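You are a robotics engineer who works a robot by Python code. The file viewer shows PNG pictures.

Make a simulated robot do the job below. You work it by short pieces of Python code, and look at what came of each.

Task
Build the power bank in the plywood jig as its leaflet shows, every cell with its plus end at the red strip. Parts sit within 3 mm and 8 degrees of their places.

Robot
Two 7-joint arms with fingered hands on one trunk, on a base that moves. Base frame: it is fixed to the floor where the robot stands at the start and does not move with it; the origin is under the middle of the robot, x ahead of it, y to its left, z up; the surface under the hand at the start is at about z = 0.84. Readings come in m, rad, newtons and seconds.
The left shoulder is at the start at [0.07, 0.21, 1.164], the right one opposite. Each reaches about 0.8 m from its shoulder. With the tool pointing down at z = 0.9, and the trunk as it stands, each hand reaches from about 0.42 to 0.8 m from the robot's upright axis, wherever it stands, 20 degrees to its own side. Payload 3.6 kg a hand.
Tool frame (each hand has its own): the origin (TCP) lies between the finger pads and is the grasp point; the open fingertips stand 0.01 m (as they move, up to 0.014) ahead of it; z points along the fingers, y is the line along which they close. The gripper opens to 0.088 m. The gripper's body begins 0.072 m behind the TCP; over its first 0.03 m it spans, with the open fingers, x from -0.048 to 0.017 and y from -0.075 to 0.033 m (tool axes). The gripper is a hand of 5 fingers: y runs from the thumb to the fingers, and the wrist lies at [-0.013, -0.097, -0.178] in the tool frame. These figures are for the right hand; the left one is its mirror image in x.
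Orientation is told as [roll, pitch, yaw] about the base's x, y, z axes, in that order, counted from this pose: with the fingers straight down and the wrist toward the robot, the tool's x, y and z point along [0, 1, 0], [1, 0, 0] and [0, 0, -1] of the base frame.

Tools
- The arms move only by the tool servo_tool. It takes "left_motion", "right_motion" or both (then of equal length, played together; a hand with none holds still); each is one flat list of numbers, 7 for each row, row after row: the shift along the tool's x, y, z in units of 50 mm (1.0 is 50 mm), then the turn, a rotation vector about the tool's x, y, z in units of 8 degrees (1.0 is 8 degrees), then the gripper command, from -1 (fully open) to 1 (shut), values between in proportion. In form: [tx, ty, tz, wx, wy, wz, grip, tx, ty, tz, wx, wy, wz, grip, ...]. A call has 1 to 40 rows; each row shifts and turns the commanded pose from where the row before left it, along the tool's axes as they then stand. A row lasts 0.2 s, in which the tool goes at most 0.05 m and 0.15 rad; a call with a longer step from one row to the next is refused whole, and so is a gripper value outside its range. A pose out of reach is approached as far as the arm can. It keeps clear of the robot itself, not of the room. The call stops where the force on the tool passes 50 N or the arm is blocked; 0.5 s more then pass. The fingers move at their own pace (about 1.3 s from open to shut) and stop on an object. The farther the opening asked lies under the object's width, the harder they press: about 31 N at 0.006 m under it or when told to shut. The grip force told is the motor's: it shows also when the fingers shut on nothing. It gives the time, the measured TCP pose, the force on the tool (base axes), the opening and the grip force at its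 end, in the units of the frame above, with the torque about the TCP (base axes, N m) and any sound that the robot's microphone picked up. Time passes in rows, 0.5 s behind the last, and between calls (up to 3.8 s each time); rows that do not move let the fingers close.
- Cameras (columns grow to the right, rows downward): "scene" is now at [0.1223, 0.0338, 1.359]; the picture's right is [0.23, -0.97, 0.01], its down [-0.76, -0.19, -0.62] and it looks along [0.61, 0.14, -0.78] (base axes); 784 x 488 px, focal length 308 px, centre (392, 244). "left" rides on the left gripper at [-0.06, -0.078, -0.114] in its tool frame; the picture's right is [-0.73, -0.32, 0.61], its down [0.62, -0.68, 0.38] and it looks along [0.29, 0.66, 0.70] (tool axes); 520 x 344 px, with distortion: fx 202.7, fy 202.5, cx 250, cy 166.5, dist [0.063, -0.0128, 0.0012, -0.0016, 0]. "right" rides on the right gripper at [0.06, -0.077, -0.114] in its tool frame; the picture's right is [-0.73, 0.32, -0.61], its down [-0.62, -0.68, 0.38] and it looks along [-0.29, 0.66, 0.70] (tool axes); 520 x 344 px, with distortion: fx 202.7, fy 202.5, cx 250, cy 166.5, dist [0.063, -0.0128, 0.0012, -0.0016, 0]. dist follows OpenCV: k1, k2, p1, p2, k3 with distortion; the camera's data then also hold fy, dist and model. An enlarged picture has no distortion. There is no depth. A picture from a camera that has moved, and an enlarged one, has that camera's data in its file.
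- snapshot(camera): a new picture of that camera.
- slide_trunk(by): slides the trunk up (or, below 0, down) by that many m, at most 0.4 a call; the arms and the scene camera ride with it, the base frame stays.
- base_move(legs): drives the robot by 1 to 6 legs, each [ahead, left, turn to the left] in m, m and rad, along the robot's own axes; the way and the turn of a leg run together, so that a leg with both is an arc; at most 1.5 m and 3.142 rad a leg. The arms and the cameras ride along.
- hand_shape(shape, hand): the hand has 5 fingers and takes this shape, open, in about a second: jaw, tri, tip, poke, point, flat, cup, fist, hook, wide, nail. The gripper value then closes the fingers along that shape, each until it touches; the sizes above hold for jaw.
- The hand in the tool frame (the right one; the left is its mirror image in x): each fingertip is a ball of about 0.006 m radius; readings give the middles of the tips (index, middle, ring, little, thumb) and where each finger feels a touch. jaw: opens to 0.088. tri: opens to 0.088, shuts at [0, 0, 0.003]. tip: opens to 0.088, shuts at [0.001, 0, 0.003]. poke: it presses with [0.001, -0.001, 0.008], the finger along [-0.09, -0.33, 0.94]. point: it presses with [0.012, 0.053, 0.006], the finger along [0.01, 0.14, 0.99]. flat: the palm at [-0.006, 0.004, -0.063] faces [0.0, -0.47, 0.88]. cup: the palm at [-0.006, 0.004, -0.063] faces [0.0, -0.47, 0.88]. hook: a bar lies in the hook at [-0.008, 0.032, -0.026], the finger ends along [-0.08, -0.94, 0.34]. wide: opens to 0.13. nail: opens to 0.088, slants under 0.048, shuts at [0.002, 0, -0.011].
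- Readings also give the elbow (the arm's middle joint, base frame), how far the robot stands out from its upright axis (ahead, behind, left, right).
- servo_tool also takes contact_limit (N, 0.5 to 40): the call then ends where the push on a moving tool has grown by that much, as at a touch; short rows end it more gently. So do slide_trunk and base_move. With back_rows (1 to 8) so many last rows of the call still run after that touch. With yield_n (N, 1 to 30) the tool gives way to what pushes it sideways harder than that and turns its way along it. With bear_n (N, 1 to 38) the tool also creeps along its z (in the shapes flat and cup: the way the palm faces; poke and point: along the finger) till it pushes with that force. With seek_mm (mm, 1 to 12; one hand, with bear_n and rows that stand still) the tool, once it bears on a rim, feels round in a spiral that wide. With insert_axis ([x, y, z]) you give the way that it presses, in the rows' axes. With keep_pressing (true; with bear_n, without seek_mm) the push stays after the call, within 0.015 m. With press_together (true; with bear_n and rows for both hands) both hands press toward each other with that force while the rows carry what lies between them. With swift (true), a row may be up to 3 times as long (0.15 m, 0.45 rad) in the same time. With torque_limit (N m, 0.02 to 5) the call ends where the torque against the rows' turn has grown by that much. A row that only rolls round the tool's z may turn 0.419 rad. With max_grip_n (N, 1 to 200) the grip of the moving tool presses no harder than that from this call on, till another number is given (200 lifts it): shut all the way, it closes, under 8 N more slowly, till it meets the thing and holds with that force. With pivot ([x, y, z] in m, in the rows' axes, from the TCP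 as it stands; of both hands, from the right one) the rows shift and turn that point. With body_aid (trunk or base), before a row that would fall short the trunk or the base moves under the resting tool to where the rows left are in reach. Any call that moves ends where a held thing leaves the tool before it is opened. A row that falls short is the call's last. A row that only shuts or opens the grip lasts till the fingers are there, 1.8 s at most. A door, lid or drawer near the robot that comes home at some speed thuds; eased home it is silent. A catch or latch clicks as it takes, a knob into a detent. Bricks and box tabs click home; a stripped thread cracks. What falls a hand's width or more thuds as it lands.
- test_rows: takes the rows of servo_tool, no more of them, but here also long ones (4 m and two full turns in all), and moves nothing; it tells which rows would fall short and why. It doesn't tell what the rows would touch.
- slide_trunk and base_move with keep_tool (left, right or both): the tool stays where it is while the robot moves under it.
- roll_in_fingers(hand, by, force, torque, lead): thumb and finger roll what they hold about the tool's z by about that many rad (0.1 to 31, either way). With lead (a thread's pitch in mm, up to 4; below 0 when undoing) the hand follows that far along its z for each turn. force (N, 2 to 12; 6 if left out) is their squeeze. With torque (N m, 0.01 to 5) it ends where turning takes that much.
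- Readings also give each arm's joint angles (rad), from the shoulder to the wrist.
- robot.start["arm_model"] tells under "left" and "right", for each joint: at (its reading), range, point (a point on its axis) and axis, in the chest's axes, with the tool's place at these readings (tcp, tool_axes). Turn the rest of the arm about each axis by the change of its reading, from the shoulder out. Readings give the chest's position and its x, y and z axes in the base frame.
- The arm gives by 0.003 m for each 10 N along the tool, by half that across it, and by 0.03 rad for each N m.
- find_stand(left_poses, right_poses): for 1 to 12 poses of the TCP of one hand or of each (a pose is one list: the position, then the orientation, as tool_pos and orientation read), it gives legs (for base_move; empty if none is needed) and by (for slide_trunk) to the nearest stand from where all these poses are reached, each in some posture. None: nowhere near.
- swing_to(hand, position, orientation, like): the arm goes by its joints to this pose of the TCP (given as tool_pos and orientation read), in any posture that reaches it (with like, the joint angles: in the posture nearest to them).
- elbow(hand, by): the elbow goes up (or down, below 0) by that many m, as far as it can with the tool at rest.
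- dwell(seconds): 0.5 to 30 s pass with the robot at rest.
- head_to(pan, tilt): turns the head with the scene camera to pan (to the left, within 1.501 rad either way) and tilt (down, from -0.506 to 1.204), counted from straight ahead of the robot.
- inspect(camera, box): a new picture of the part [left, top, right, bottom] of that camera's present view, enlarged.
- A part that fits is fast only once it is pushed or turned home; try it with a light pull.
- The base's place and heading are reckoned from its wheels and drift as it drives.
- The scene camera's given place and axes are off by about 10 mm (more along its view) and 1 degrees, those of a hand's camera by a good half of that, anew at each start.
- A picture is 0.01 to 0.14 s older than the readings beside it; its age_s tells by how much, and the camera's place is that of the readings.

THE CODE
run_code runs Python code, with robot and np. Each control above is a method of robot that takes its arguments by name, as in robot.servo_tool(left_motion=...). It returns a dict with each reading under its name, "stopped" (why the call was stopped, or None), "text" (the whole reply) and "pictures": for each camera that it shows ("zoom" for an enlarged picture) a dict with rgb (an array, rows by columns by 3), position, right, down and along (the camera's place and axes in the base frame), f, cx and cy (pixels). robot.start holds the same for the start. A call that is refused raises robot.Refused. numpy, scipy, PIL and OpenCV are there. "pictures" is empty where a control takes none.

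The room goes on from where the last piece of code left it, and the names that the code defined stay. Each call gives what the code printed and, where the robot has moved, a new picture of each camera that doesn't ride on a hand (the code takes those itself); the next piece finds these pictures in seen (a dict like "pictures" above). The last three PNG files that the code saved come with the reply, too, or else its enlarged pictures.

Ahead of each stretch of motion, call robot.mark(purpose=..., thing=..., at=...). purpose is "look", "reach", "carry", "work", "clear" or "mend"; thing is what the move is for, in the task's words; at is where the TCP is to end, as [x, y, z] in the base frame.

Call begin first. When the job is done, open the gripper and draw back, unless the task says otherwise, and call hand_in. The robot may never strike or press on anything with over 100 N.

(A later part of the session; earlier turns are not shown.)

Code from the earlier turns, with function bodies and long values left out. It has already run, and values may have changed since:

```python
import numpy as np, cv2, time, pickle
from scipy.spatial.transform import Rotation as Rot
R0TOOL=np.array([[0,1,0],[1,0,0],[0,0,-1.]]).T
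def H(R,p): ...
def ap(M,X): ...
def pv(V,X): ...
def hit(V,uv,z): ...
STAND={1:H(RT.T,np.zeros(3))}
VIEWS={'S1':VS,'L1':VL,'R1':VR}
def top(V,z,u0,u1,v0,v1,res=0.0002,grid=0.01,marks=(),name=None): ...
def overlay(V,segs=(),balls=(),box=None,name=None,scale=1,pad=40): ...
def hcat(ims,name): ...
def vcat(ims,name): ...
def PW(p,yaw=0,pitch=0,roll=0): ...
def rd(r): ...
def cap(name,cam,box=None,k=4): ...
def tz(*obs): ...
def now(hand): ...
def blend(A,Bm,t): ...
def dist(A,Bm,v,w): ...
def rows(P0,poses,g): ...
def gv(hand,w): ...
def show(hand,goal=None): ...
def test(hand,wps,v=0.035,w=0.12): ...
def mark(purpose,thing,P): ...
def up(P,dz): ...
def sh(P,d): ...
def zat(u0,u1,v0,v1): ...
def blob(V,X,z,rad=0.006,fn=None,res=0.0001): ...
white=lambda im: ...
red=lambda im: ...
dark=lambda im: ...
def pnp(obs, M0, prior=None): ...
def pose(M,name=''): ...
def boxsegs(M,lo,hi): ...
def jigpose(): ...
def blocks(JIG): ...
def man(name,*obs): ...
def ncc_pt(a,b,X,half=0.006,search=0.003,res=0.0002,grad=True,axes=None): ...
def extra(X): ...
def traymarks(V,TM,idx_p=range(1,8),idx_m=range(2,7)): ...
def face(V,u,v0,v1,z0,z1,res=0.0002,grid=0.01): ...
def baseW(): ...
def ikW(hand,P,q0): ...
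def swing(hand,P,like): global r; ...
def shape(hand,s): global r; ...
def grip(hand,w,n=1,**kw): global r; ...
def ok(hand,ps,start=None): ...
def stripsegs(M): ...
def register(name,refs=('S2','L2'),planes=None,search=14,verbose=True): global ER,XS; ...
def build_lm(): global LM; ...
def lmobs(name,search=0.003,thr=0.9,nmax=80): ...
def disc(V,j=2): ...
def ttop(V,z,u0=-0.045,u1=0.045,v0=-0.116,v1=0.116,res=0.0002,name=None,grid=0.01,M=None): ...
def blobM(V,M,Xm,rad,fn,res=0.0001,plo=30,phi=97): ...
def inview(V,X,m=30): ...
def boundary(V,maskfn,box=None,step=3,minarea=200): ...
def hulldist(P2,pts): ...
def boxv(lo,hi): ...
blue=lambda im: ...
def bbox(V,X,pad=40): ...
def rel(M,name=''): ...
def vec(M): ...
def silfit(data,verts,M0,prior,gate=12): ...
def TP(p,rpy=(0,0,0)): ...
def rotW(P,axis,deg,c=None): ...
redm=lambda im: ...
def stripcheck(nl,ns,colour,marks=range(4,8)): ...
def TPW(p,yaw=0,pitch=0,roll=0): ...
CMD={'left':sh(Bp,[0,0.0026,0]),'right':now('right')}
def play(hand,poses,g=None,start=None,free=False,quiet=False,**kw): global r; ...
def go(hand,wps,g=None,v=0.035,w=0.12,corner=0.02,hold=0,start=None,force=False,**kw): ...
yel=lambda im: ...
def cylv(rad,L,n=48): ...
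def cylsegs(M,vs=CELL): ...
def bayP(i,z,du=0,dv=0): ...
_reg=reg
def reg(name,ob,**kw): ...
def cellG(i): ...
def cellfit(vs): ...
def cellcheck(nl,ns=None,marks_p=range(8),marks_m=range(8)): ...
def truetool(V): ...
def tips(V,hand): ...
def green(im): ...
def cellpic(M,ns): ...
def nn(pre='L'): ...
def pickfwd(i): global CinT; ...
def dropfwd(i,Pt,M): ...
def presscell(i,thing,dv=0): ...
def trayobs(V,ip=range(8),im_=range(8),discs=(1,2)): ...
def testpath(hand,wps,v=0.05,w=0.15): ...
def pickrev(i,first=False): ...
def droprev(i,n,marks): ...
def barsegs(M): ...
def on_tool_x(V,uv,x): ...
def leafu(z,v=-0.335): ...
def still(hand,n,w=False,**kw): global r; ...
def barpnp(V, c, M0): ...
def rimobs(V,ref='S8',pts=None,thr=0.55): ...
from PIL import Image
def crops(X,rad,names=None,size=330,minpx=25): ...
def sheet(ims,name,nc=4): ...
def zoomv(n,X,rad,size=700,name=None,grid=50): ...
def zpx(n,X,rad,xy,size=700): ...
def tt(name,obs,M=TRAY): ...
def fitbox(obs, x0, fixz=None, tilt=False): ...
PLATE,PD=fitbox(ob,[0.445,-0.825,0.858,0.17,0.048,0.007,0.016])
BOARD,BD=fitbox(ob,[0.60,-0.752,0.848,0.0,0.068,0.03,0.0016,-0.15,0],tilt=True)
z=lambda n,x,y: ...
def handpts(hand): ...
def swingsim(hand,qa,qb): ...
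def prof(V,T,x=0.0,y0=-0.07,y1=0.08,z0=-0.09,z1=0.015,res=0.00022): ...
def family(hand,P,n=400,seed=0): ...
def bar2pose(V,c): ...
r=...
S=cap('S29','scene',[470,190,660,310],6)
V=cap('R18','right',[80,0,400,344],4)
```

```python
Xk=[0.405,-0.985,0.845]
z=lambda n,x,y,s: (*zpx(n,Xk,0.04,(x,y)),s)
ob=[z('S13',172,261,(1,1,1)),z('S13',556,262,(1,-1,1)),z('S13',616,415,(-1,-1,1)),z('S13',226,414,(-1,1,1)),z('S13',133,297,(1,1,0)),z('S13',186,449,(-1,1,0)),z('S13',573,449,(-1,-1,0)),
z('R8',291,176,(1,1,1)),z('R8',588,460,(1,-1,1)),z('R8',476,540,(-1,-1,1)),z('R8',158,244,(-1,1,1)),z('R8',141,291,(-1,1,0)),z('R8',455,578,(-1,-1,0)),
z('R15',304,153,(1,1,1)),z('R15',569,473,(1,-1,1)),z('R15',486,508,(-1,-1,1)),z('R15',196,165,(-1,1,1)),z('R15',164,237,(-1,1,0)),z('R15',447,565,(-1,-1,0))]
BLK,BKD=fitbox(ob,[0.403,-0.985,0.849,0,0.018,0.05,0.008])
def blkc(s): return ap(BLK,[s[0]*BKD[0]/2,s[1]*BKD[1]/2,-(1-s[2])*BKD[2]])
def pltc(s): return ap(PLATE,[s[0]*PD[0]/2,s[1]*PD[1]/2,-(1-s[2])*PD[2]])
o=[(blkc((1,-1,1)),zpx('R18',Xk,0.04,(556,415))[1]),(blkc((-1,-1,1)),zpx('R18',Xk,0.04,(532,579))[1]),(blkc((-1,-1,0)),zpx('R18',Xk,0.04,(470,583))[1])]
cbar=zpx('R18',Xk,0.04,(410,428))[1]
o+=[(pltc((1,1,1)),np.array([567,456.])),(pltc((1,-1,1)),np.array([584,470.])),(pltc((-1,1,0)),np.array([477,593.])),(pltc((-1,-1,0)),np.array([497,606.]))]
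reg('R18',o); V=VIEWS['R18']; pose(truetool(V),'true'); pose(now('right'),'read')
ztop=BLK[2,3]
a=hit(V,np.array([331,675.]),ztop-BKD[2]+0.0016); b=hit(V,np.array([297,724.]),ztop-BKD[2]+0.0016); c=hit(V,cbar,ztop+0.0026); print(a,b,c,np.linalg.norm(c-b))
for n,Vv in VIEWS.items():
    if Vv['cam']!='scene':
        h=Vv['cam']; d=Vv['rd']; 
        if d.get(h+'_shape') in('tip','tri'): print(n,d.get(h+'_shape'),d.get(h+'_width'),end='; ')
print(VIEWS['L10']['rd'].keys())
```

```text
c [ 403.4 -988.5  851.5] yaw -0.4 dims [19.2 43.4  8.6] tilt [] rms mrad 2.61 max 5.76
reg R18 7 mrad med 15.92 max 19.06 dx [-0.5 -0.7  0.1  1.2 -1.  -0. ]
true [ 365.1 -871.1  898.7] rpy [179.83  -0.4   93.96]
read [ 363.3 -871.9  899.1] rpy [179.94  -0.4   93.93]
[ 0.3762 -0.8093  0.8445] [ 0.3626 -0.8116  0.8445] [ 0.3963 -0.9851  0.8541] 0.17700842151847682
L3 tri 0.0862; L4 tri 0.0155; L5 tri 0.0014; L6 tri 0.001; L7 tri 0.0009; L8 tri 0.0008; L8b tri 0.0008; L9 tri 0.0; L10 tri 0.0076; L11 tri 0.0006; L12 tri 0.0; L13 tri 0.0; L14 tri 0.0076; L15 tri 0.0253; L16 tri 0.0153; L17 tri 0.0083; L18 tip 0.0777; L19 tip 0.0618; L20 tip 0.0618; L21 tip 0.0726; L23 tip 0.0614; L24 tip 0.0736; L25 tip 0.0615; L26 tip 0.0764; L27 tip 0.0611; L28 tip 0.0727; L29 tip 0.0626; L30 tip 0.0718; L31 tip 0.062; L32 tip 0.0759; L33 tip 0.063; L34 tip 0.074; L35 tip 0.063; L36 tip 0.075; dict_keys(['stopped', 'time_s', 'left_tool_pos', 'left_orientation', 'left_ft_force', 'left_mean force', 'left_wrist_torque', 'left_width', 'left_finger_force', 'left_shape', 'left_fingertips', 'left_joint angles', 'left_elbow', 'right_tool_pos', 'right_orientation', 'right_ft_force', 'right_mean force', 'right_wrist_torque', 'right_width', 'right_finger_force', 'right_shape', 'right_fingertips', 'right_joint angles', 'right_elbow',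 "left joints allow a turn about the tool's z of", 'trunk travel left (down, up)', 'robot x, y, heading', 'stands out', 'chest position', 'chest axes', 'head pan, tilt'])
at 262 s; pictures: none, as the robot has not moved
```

```python
S=cap('S30','scene',[190,100,660,320],4); reg('S30',lmobs('S30')+[disc(S)]*5+[disc(S,1)]*5)
for X,uv in o: print(np.round(X*1000,1),np.round(pv(VIEWS['R18'],X)-uv,1))
print(VIEWS['S19']['rd']['robot x, y, heading'],r['robot x, y, heading'],VIEWS['S19']['rd']['chest position'],r['chest position'],VIEWS['S19']['rd']['chest axes'],r['chest axes'])
overlay(S,boxsegs(PLATE,[-PD[0]/2,-PD[1]/2,-PD[2]],[PD[0]/2,PD[1]/2,0])+boxsegs(BOARD,[-BD[0]/2,-BD[1]/2,-BD[2]],[BD[0]/2,BD[1]/2,0]),scale=2.5,name='a.png')
overlay(VIEWS['R18'],boxsegs(PLATE,[-PD[0]/2,-PD[1]/2,-PD[2]],[PD[0]/2,PD[1]/2,0])+boxsegs(BOARD,[-BD[0]/2,-BD[1]/2,-BD[2]],[BD[0]/2,BD[1]/2,0])+boxsegs(BLK,[-BKD[0]/2,-BKD[1]/2,-BKD[2]],[BKD[0]/2,BKD[1]/2,0]),name='b.png')
```

```text
reg S30 120 mrad med 0.09 max 8.94 dx [-2.1 -1.1  1.7 -1.   1.5 -0.6]
[  412.9 -1010.3   851.5] [-0.1  0.5]
[  393.6 -1010.2   851.5] [ 0.2 -0.1]
[  393.6 -1010.2   842.9] [-0.4 -0.5]
[ 469.5 -808.5  856.9] [-12.4  -8.3]
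[ 470.7 -815.1  856.9] [-10.6  -7.4]
[ 423.6 -816.4  840.4] [-12.4  -9.3]
[ 424.7 -823.   840.4] [-11.   -7.6]
[0.1191, -0.5584, 0.318] [0.1192, -0.5583, 0.318] [0.1218, -0.5592, 1.2649] [0.1214, -0.5588, 1.1969] [[0.9502, 0.3116, -0.0013], [-0.3116, 0.9502, 0.0006], [0.0015, -0.0001, 1.0]] [[0.9502, 0.3116, -0.0011], [-0.3116, 0.9502, 0.0002], [0.0011, 0.0001, 1.0]]
at 262 s; pictures: a.png, b.png
```

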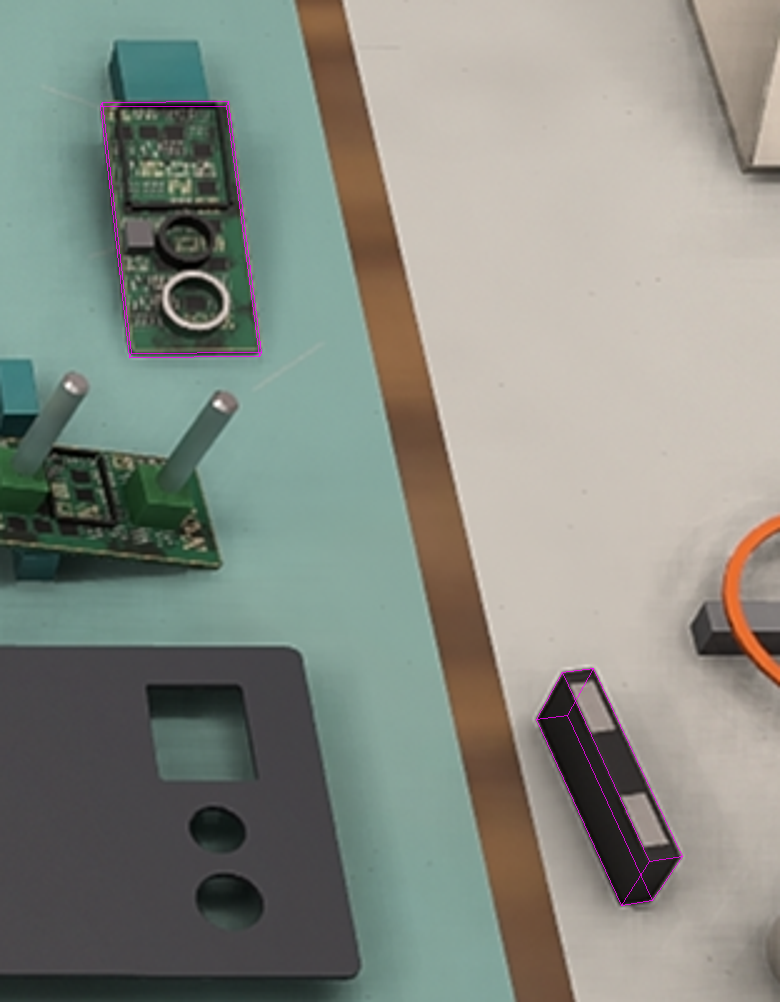

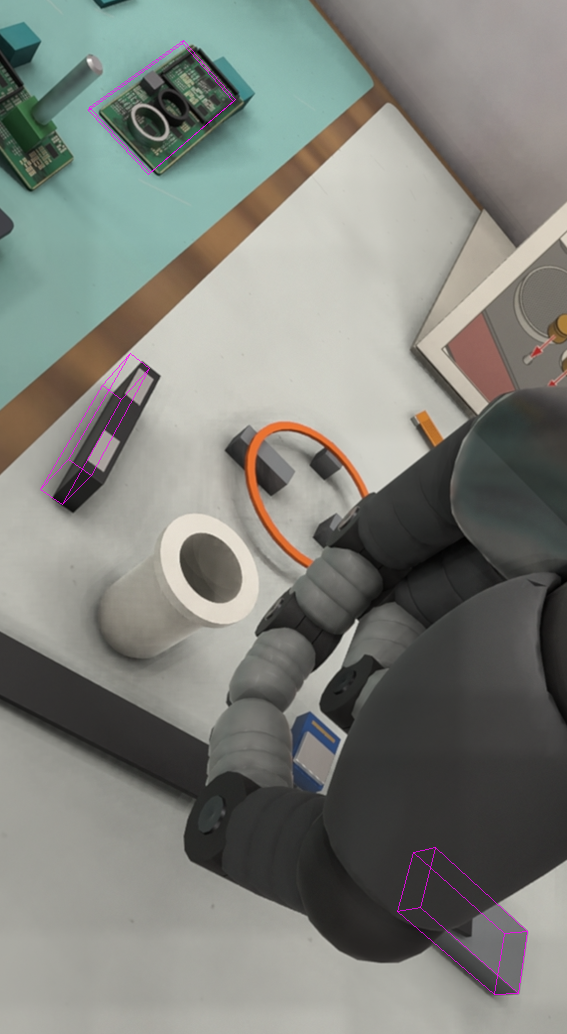

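```python
V=VIEWS['R18']; V['dx']=np.zeros(6)
_reg('R18',o[3:]*3,pr=(.003,.003)); pose(truetool(V),'true'); 
for uv in (o[0][1],o[1][1]): print('block top',hit(V,uv,0.8493))
print('block bottom',hit(V,o[2][1],0.841))
a=hit(V,np.array([331,675.]),0.8426); b=hit(V,np.array([297,724.]),0.8426); c=hit(V,cbar,0.8515); print(a,b,c,np.linalg.norm(c-b),np.linalg.norm(a-b))
Sx=VIEWS['S13']
print([np.round(hit(Sx,zpx('S13',Xk,0.04,p)[1],0.841),4) for p in ((133,297),(186,449),(573,449))],[np.round(hit(Sx,zpx('S13',Xk,0.04,p)[1],0.849),4) for p in ((172,261),(226,414),(616,415))])
def HP(p,yaw,pitch): return H(Rot.from_euler('z',yaw,degrees=True).as_matrix()@Rot.from_euler('y',pitch,degrees=True).as_matrix()@R0TOOL,p)
qRc=np.array(r['right_joint angles']); qLc=np.array(r['left_joint angles']); print(qLc)
for yaw in (0,25,50):
  for pr in (-90,-75,-60):
    for u,v,z_ in ((0.42,-0.62,1.0),(0.42,-0.56,0.95),(0.36,-0.60,0.95)):
        Pr=HP([u,v,z_],yaw,pr); Pl=HP(ap(Pr,[0.06,0,0]),yaw,pr+90)
        q1,m1=ikW('right',Pr,qRc); q2,m2=ikW('left',Pl,qLc); print(yaw,pr,(u,v,z_),'R %.2f'%m1,np.round(q1,1),'L %.2f'%m2,np.round(q2,1))
```

```text
reg R18 12 mrad med 1.26 max 2.34 dx [-3.3 -2.8  0.   1.2 -1.5 -2.4]
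true [ 365.4 -867.7  897.9] rpy [179.88  -0.33  94.07]
block top [ 0.4148 -1.0087  0.8493]
block top [ 0.3952 -1.0086  0.8493]
block bottom [ 0.3949 -1.0084  0.841 ]
[ 0.3769 -0.8059  0.8426] [ 0.3632 -0.8081  0.8426] [ 0.3982 -0.9837  0.8515] 0.17919628819491665 0.013856486227354584
[array([ 0.4145, -0.9652,  0.841 ]), array([ 0.3948, -0.965 ,  0.841 ]), array([ 0.3949, -1.0088,  0.841 ])] [array([ 0.4147, -0.9656,  0.849 ]), array([ 0.3951, -0.9655,  0.849 ]), array([ 0.3951, -1.0091,  0.849 ])]
[ 1.798  1.621 -1.854  2.077  1.264 -0.922  0.454]
0 -90 (0.42, -0.62, 1.0) R 0.37 [ 0.1  0.4 -0.9  1.9 -2.  -1.   1.9] L 0.29 [ 2.1  0.3 -2.1  2.1  1.1 -1.1  1.9]
0 -90 (0.42, -0.56, 0.95) R 0.30 [ 0.1  0.1 -1.   1.6 -2.2 -1.1  2. ] L 0.25 [ 1.9  0.5 -2.2  2.2  0.8 -1.2  1.9]
0 -90 (0.36, -0.6, 0.95) R 0.29 [-0.1  0.3 -0.9  1.8 -2.3 -1.1  2. ] L 0.19 [ 2.   0.3 -2.3  2.3  0.9 -1.2  2.2]
0 -75 (0.42, -0.62, 1.0) R 0.40 [ 0.1  0.4 -0.9  2.1 -1.6 -1.   1.5] L 0.33 [ 2.   0.3 -2.1  1.9  1.5 -1.1  1.6]
0 -75 (0.42, -0.56, 0.95) R 0.40 [ 0.1  0.2 -1.   1.8 -1.8 -1.   1.6] L 0.31 [ 1.9  0.5 -2.1  2.   1.2 -1.1  1.6]
0 -75 (0.36, -0.6, 0.95) R 0.39 [-0.1  0.3 -1.   2.  -1.9 -1.   1.7] L 0.31 [ 2.   0.4 -2.1  2.2  1.2 -1.1  1.9]
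0 -60 (0.42, -0.62, 1.0) R 0.25 [ 0.   0.3 -0.8  2.3 -1.1 -1.   1.1] L 0.30 [ 2.   0.3 -2.1  1.7  1.8 -1.1  1.3]
0 -60 (0.42, -0.56, 0.95) R 0.42 [ 0.1  0.2 -0.9  2.  -1.4 -1.   1.3] L 0.30 [ 1.9  0.5 -2.1  1.8  1.6 -1.1  1.3]
0 -60 (0.36, -0.6, 0.95) R 0.31 [-0.2  0.3 -0.9  2.2 -1.5 -1.   1.3] L 0.32 [ 1.9  0.4 -2.1  2.   1.6 -1.1  1.5]
25 -90 (0.42, -0.62, 1.0) R 0.36 [ 0.4  0.7 -1.3  2.  -1.8 -1.   2.2] L 0.26 [ 2.3  0.  -2.2  2.1  1.4 -1.2  2.4]
25 -90 (0.42, -0.56, 0.95) R 0.34 [ 0.4  0.5 -1.3  1.7 -2.  -1.1  2.3] L 0.21 [ 2.1  0.2 -2.3  2.2  1.1 -1.2  2.5]
25 -90 (0.36, -0.6, 0.95) R 0.32 [ 0.2  0.6 -1.2  1.9 -2.1 -1.1  2.3] L 0.22 [ 2.2 -0.  -2.3  2.3  1.3 -1.2  2.7]
25 -75 (0.42, -0.62, 1.0) R 0.35 [ 0.6  0.8 -1.4  2.2 -1.4 -1.   1.9] L 0.30 [ 2.2  0.2 -2.2  2.   1.6 -1.1  2.1]
25 -75 (0.42, -0.56, 0.95) R 0.43 [ 0.5  0.6 -1.4  1.9 -1.5 -1.   2. ] L 0.27 [ 2.   0.4 -2.2  2.1  1.3 -1.1  2.1]
25 -75 (0.36, -0.6, 0.95) R 0.39 [ 0.3  0.7 -1.4  2.1 -1.7 -1.   2. ] L 0.29 [ 2.1  0.2 -2.2  2.2  1.4 -1.1  2.4]
25 -60 (0.42, -0.62, 1.0) R 0.19 [ 0.7  0.9 -1.4  2.3 -0.9 -1.   1.6] L 0.29 [ 2.1  0.3 -2.1  1.8  1.8 -1.1  1.8]
25 -60 (0.42, -0.56, 0.95) R 0.40 [ 0.6  0.6 -1.4  2.1 -1.  -1.   1.6] L 0.29 [ 1.9  0.5 -2.1  1.9  1.6 -1.1  1.8]
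25 -60 (0.36, -0.6, 0.95) R 0.21 [ 0.4  0.8 -1.4  2.3 -1.2 -1.   1.6] L 0.32 [ 2.   0.4 -2.1  2.1  1.6 -1.1  2.1]
50 -90 (0.42, -0.62, 1.0) R 0.19 [ 0.8  0.8 -1.6  1.8 -2.  -1.1  2.8] L 0.20 [ 2.3 -0.2 -2.3  1.9  1.8 -1.2  2.6]
50 -90 (0.42, -0.56, 0.95) R 0.22 [ 0.7  0.6 -1.6  1.6 -2.  -1.1  2.8] L 0.20 [ 2.2 -0.1 -2.4  2.1  1.6 -1.2  2.8]
50 -90 (0.36, -0.6, 0.95) R 0.27 [ 0.6  0.8 -1.6  1.8 -2.1 -1.1  2.7] L 0.08 [ 2.3 -0.2 -2.3  2.1  1.7 -1.2  2.9]
50 -75 (0.42, -0.62, 1.0) R 0.31 [ 0.8  1.  -1.5  2.  -1.8 -0.7  2.7] L 0.28 [ 2.3  0.  -2.2  1.9  1.9 -1.1  2.5]
50 -75 (0.42, -0.56, 0.95) R 0.39 [ 0.7  0.7 -1.5  1.9 -1.8 -0.8  2.6] L 0.26 [ 2.1  0.2 -2.3  2.1  1.6 -1.2  2.6]
50 -75 (0.36, -0.6, 0.95) R 0.44 [ 0.7  0.9 -1.6  2.  -1.9 -0.9  2.6] L 0.22 [ 2.2  0.  -2.2  2.2  1.7 -1.1  2.8]
50 -60 (0.42, -0.62, 1.0) R 0.33 [ 0.5  1.  -1.   2.2 -1.3 -0.2  2.2] L 0.30 [ 2.1  0.2 -2.1  1.9  1.9 -1.1  2.3]
50 -60 (0.42, -0.56, 0.95) R 0.48 [ 0.5  0.8 -1.2  2.  -1.3 -0.3  2.1] L 0.29 [ 2.   0.4 -2.2  2.   1.7 -1.1  2.3]
50 -60 (0.36, -0.6, 0.95) R 0.29 [ 0.6  1.  -1.4  2.2 -1.5 -0.5  2.2] L 0.33 [ 2.   0.3 -2.1  2.1  1.6 -1.1  2.6]
at 262 s; pictures: none, as the robot has not moved
```

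```python
OFF=truetool(VIEWS['R18'])[:3,3]-now('right')[:3,3]; print(OFF)
CMD['right']=truetool(VIEWS['R18'])
GB=PW([0.3984,-0.9492,0.849+0.003],11.3)
mark('mend','black bar 2',GB)
go('right',[up(GB,0.034)],v=0.035)
shape('right','tip')
play('right',[up(GB,0.030),up(GB,0.024),up(GB,0.018),up(GB,0.015),up(GB,0.015)],gv('right',0.026))
V=cap('R19','right',[80,0,400,344],4); V['dx']=VIEWS['R18']['dx'].copy(); Image.fromarray(V['img']).save('a.png'); print(r['right_fingertips'],r['right_joint angles'])
```

```text
[ 0.002   0.0042 -0.0012]
right at [ 395.3 -956.2  885.8] rpy [ 0.2  0.2 11.3] w 0.0 f 5.0 F [0.2 0.3 0.1] err [-3.1 -7.  -0.2] mm [ 0.12  0.26 -0.04] deg | stopped: None
    right joints allow a turn about the tool's z of: [1.047, 0.0]
tip 0.0793 [[0.0001, 0.0454, 0.0032], [-0.0073, -0.0028, -0.0406], [-0.0216, -0.0049, -0.0495], [-0.0316, -0.0067, -0.0545], [0.0004, -0.0474, 0.0022]]
right at [ 396.9 -957.6  866.2] rpy [ 0.1  0.2 11.3] w 25.8 f 0.0 F [-0.2 -0.6 -0.3] err [-1.5 -8.4 -0.8] mm [ 0.01  0.24 -0.04] deg | stopped: None
    right joints allow a turn about the tool's z of: [1.047, 0.0]
[[0.0007, 0.0159, 0.0032], [-0.0071, -0.0034, -0.0413], [-0.0213, -0.0052, -0.0478], [-0.0312, -0.0071, -0.0516], [0.0001, -0.0166, 0.0031]] [0.976, 1.536, -1.47, 1.957, 1.012, -0.527, 0.527]
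at 266 s; pictures: scene, a.png
```

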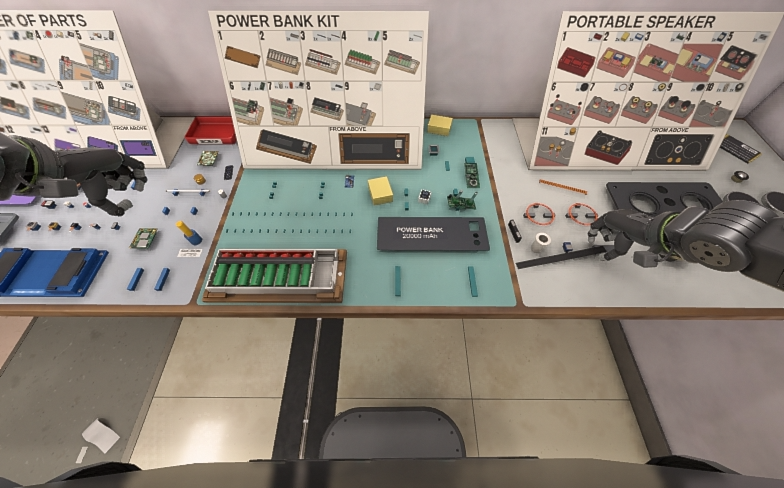

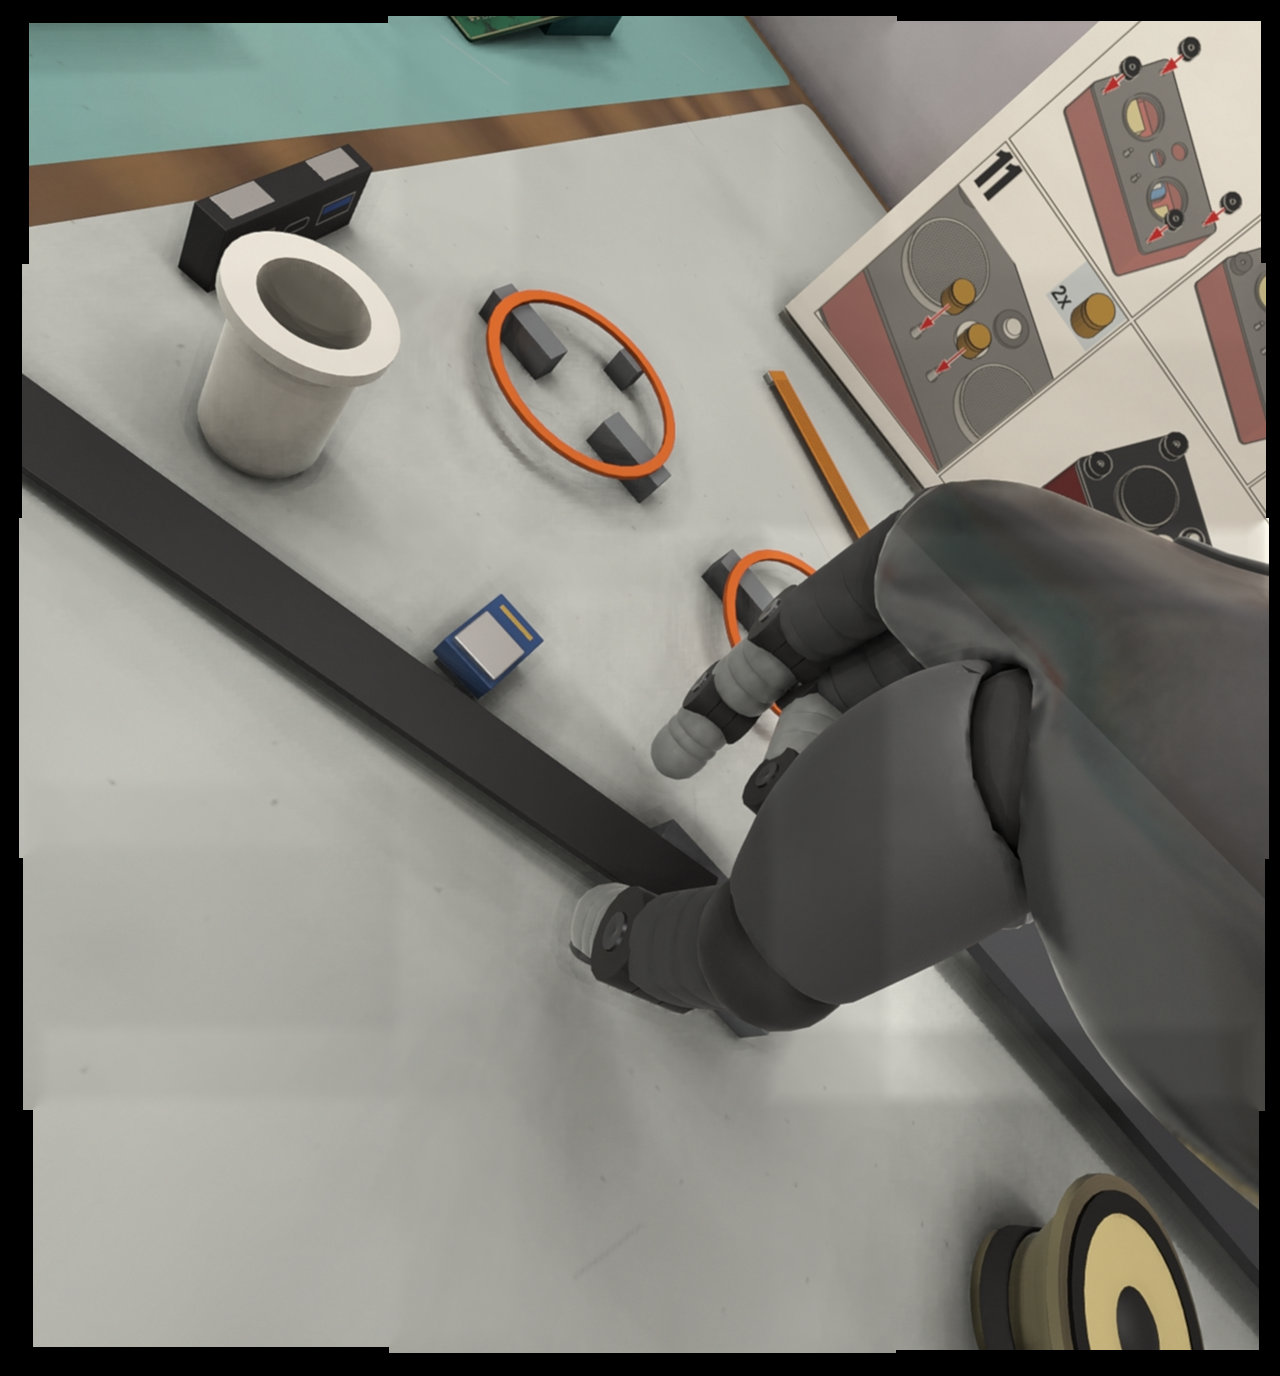

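```python
V=VIEWS['R19']
o19=[(pltc((1,1,1)),np.array([351,145.])),(pltc((1,-1,1)),np.array([372,169.])),(pltc((-1,1,1)),np.array([195,203.])),(pltc((-1,1,0)),np.array([178,266.])),(pltc((-1,-1,0)),np.array([207,291.])),
(np.array([0.4147,-0.9656,0.849]),np.array([670,820.])),(np.array([0.3949,-1.0086,0.841]),np.array([742,1037.]))]
_reg('R19',o19*3,pr=(.004,.003)); T=truetool(V); pose(T,'true'); pose(now('right'),'read')
for X,uv in o19: print(np.round(pv(V,X)-uv,1),end='')
yb=np.radians(11.3); BAR2=H(Rot.from_euler('ZX',[yb,-np.radians(2.85)]).as_matrix(),np.array([0.370,-0.807,0.8426])+0.0895*np.array([np.sin(yb),-np.cos(yb),0.0497]))
overlay(V,barsegs(BAR2)+boxsegs(np.eye(4),[0.395,-1.0088,0.841],[0.4147,-0.9655,0.849]),balls=[(p,0.006) for p in tips(V,'right')[[0,4]]],box=[20,350,900,1100],scale=1.3,name='a.png')
print(np.round(ap(np.linalg.inv(BAR2),tips(V,'right')[[0,4]])*1000,1))
```

```text
reg R19 21 mrad med 2.18 max 5.37 dx [-0.1  0.   0.1  3.   0.9  1. ]
true [ 397.9 -957.   866.3] rpy [180.    -0.24 101.21]
read [ 396.9 -957.6  866.2] rpy [-179.77   -0.06  101.26]
[-3.7 -0.4][ 0.  -0.1][ 0.  -0.1][0.3 1.7][1.  2.6][ 4.2 -1. ][-0.1  0. ][[ 13.9 -63.1  13. ]
 [-18.6 -63.7  13. ]]
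at 266 s; pictures: a.png
```

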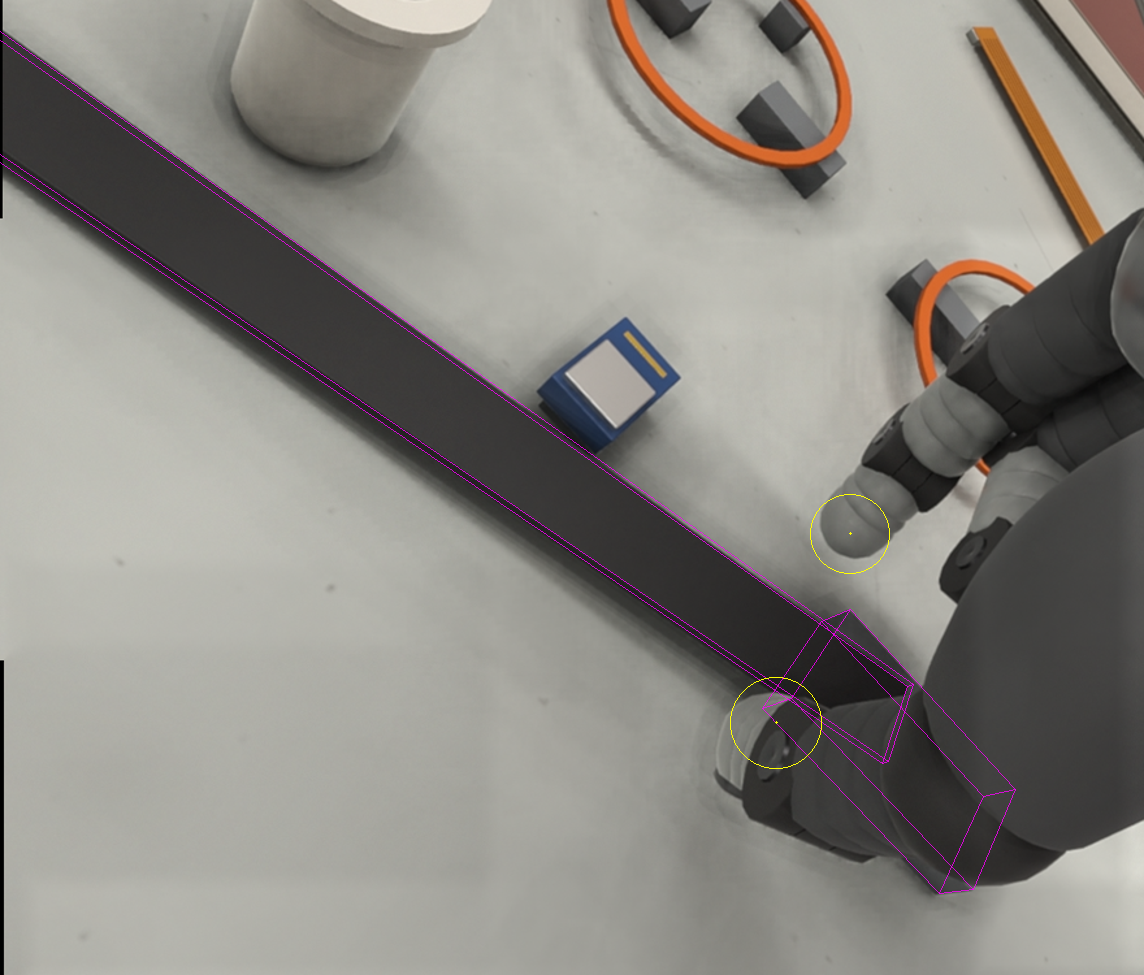

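```python
CMD['right']=blend(truetool(V),now('right'),0.2)
c=ap(BAR2,[0,-0.0555,-0.0008]); print(c)
GB=PW(c+np.array([0,0,0.0029]),11.3)
mark('reach','black bar 2',GB)
play('right',[up(blend(CMD['right'],GB,0.8),0.006),up(GB,0.004),GB,GB],contact_limit=2)
V=cap('R20','right',[80,0,400,344],4); V['dx']=np.zeros(6)
def guess(V,obs):
    return [(X,pv(V,X)) for X in obs]
overlay(V,barsegs(BAR2)+boxsegs(np.eye(4),[0.395,-1.0088,0.841],[0.4147,-0.9655,0.849])+boxsegs(PLATE,[-PD[0]/2,-PD[1]/2,-PD[2]],[PD[0]/2,PD[1]/2,0]),balls=[(p,0.005) for p in tips(V,'right')[[0,4]]],box=[20,50,900,1100],scale=1.2,name='a.png')
print(np.round(ap(np.linalg.inv(BAR2),tips(V,'right')[[0,4]])*1000,1))
```

```text
[ 0.3984 -0.9492  0.849 ]
right at [ 398.7 -948.9  853.5] rpy [ 0.2  0.2 11.2] w 25.5 f 0.0 F [ 0.1 -0.   0.8] err [0.3 0.2 1.6] mm [ 0.12  0.26 -0.09] deg | stopped: None
    right joints allow a turn about the tool's z of: [1.047, 0.0]
[[ 17.9 -55.2   1.1]
 [-18.6 -55.8   2.3]]
at 267 s; pictures: scene, a.png
```

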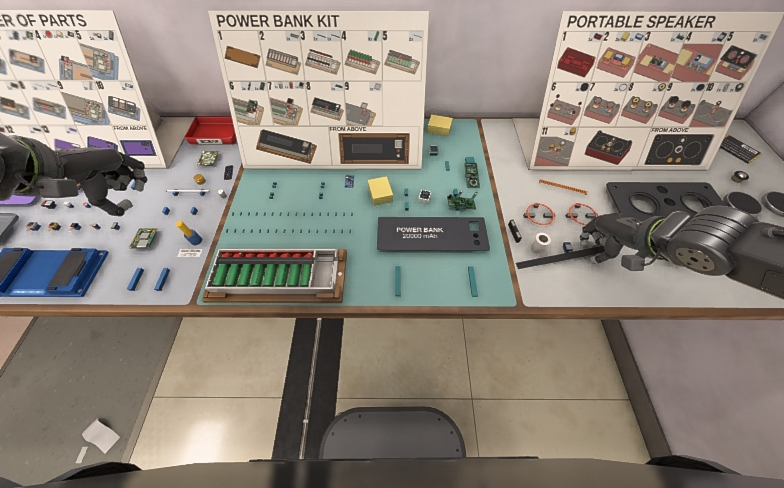

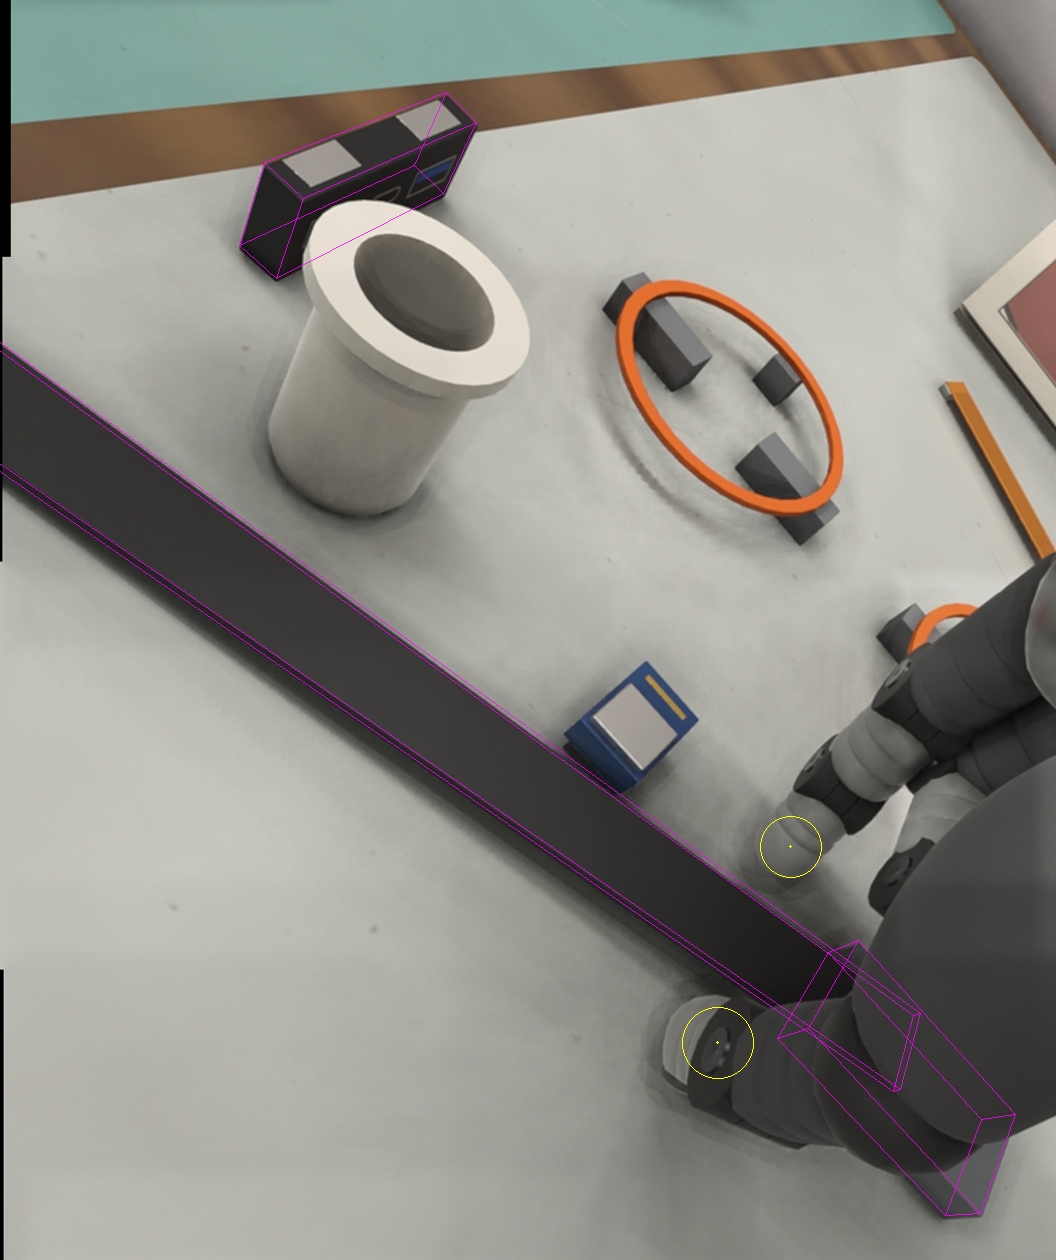

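```python
P=up(CMD['right'],-0.003)
play('right',[P,P],contact_limit=2)
grip('right',None,max_grip_n=4)
V=cap('R21','right',[80,0,400,344],4); V['dx']=np.zeros(6)
overlay(V,barsegs(BAR2)+boxsegs(np.eye(4),[0.395,-1.0088,0.841],[0.4147,-0.9655,0.849])+boxsegs(PLATE,[-PD[0]/2,-PD[1]/2,-PD[2]],[PD[0]/2,PD[1]/2,0]),balls=[(p,0.0055) for p in tips(V,'right')[[0,4]]],box=[20,50,900,1100],scale=1.2,name='a.png')
print(np.round(ap(np.linalg.inv(BAR2),tips(V,'right')[[0,4]])*1000,1))
```

```text
right at [ 398.2 -948.5  850.3] rpy [ 0.2  0.2 11.3] w 25.5 f 0.0 F [ 0.3 -0.1  0.2] err [-0.2  0.7  1.4] mm [ 0.12  0.26 -0.04] deg | stopped: None
    right joints allow a turn about the tool's z of: [1.047, 0.0]
right at [ 398.1 -948.5  849.9] rpy [ 0.1  0.2 11.3] w 9.5 f 4.4 F [-0.   0.9 -0.1] | stopped: None
    right_touch: [[0.0002, 0.0006, 0.0009], -, -, -, [0.0014, -0.0025, 0.0005]]
    right joints allow a turn about the tool's z of: [1.047, 0.0]
    tips [[0.7, 6.2, 2.3], [-7.6, -2.3, -44.1], [-20.7, -5.8, -49.1], [-29.7, -6.5, -54.8], [-0.2, -7.8, 1.4]]
[[  6.4 -54.5  -1.7]
 [ -7.6 -55.5  -0.8]]
at 269 s; pictures: scene, a.png
```

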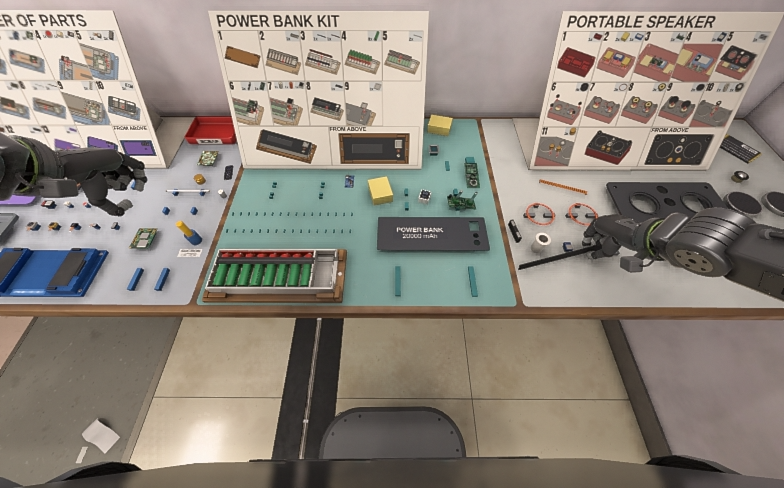

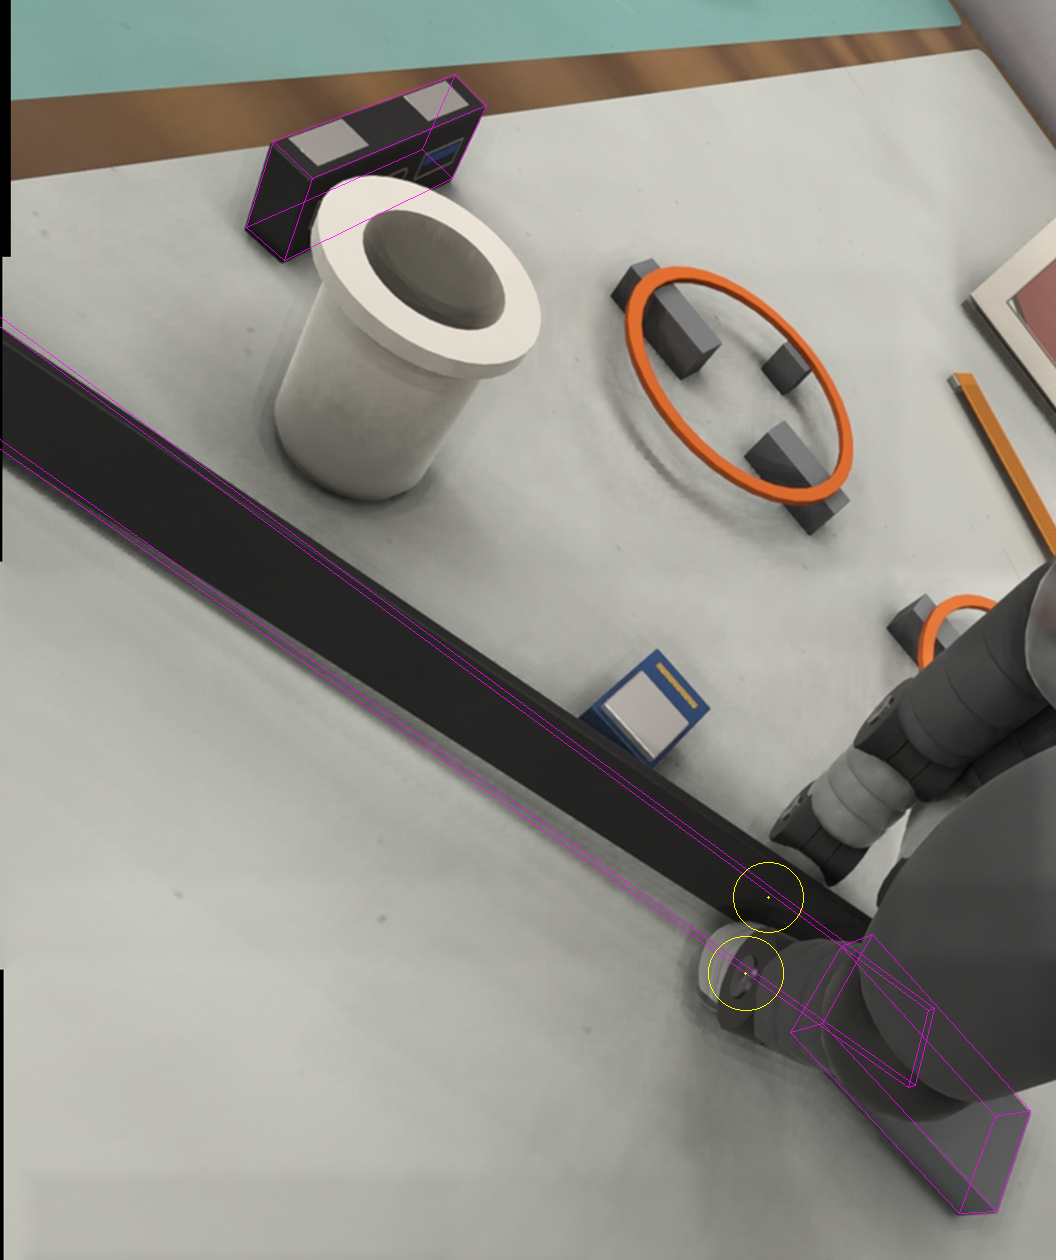

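```python
r=robot.dwell(seconds=0.5); show('right'); print(r['right_fingertips'])
V=cap('R22','right',[0,40,380,300],4); V['dx']=np.zeros(6); Image.fromarray(V['img']).save('a.png')
S=cap('S31','scene',[505,205,655,285],6); S['dx']=VIEWS['S30']['dx'].copy(); Image.fromarray(S['img']).resize((1500,800),Image.BICUBIC).point(lambda x:min(255,int(255*(x/255)**0.65))).save('b.png')
```

```text
right at [ 398.  -948.5  849.8] rpy [ 0.1  0.2 11.3] w 9.0 f 4.1 F [ 0.  -0.2 -0.4] | stopped: None
    right_touch: [[0.0008, 0.0014, 0.0011], -, -, -, [0.0001, -0.0018, 0.0017]]
[[0.0016, 0.0049, 0.0013], [-0.0073, -0.003, -0.0458], [-0.0213, -0.0046, -0.0532], [-0.0308, -0.0064, -0.0569], [-0.0002, -0.0078, 0.0014]]
at 270 s; pictures: scene, a.png, b.png
```

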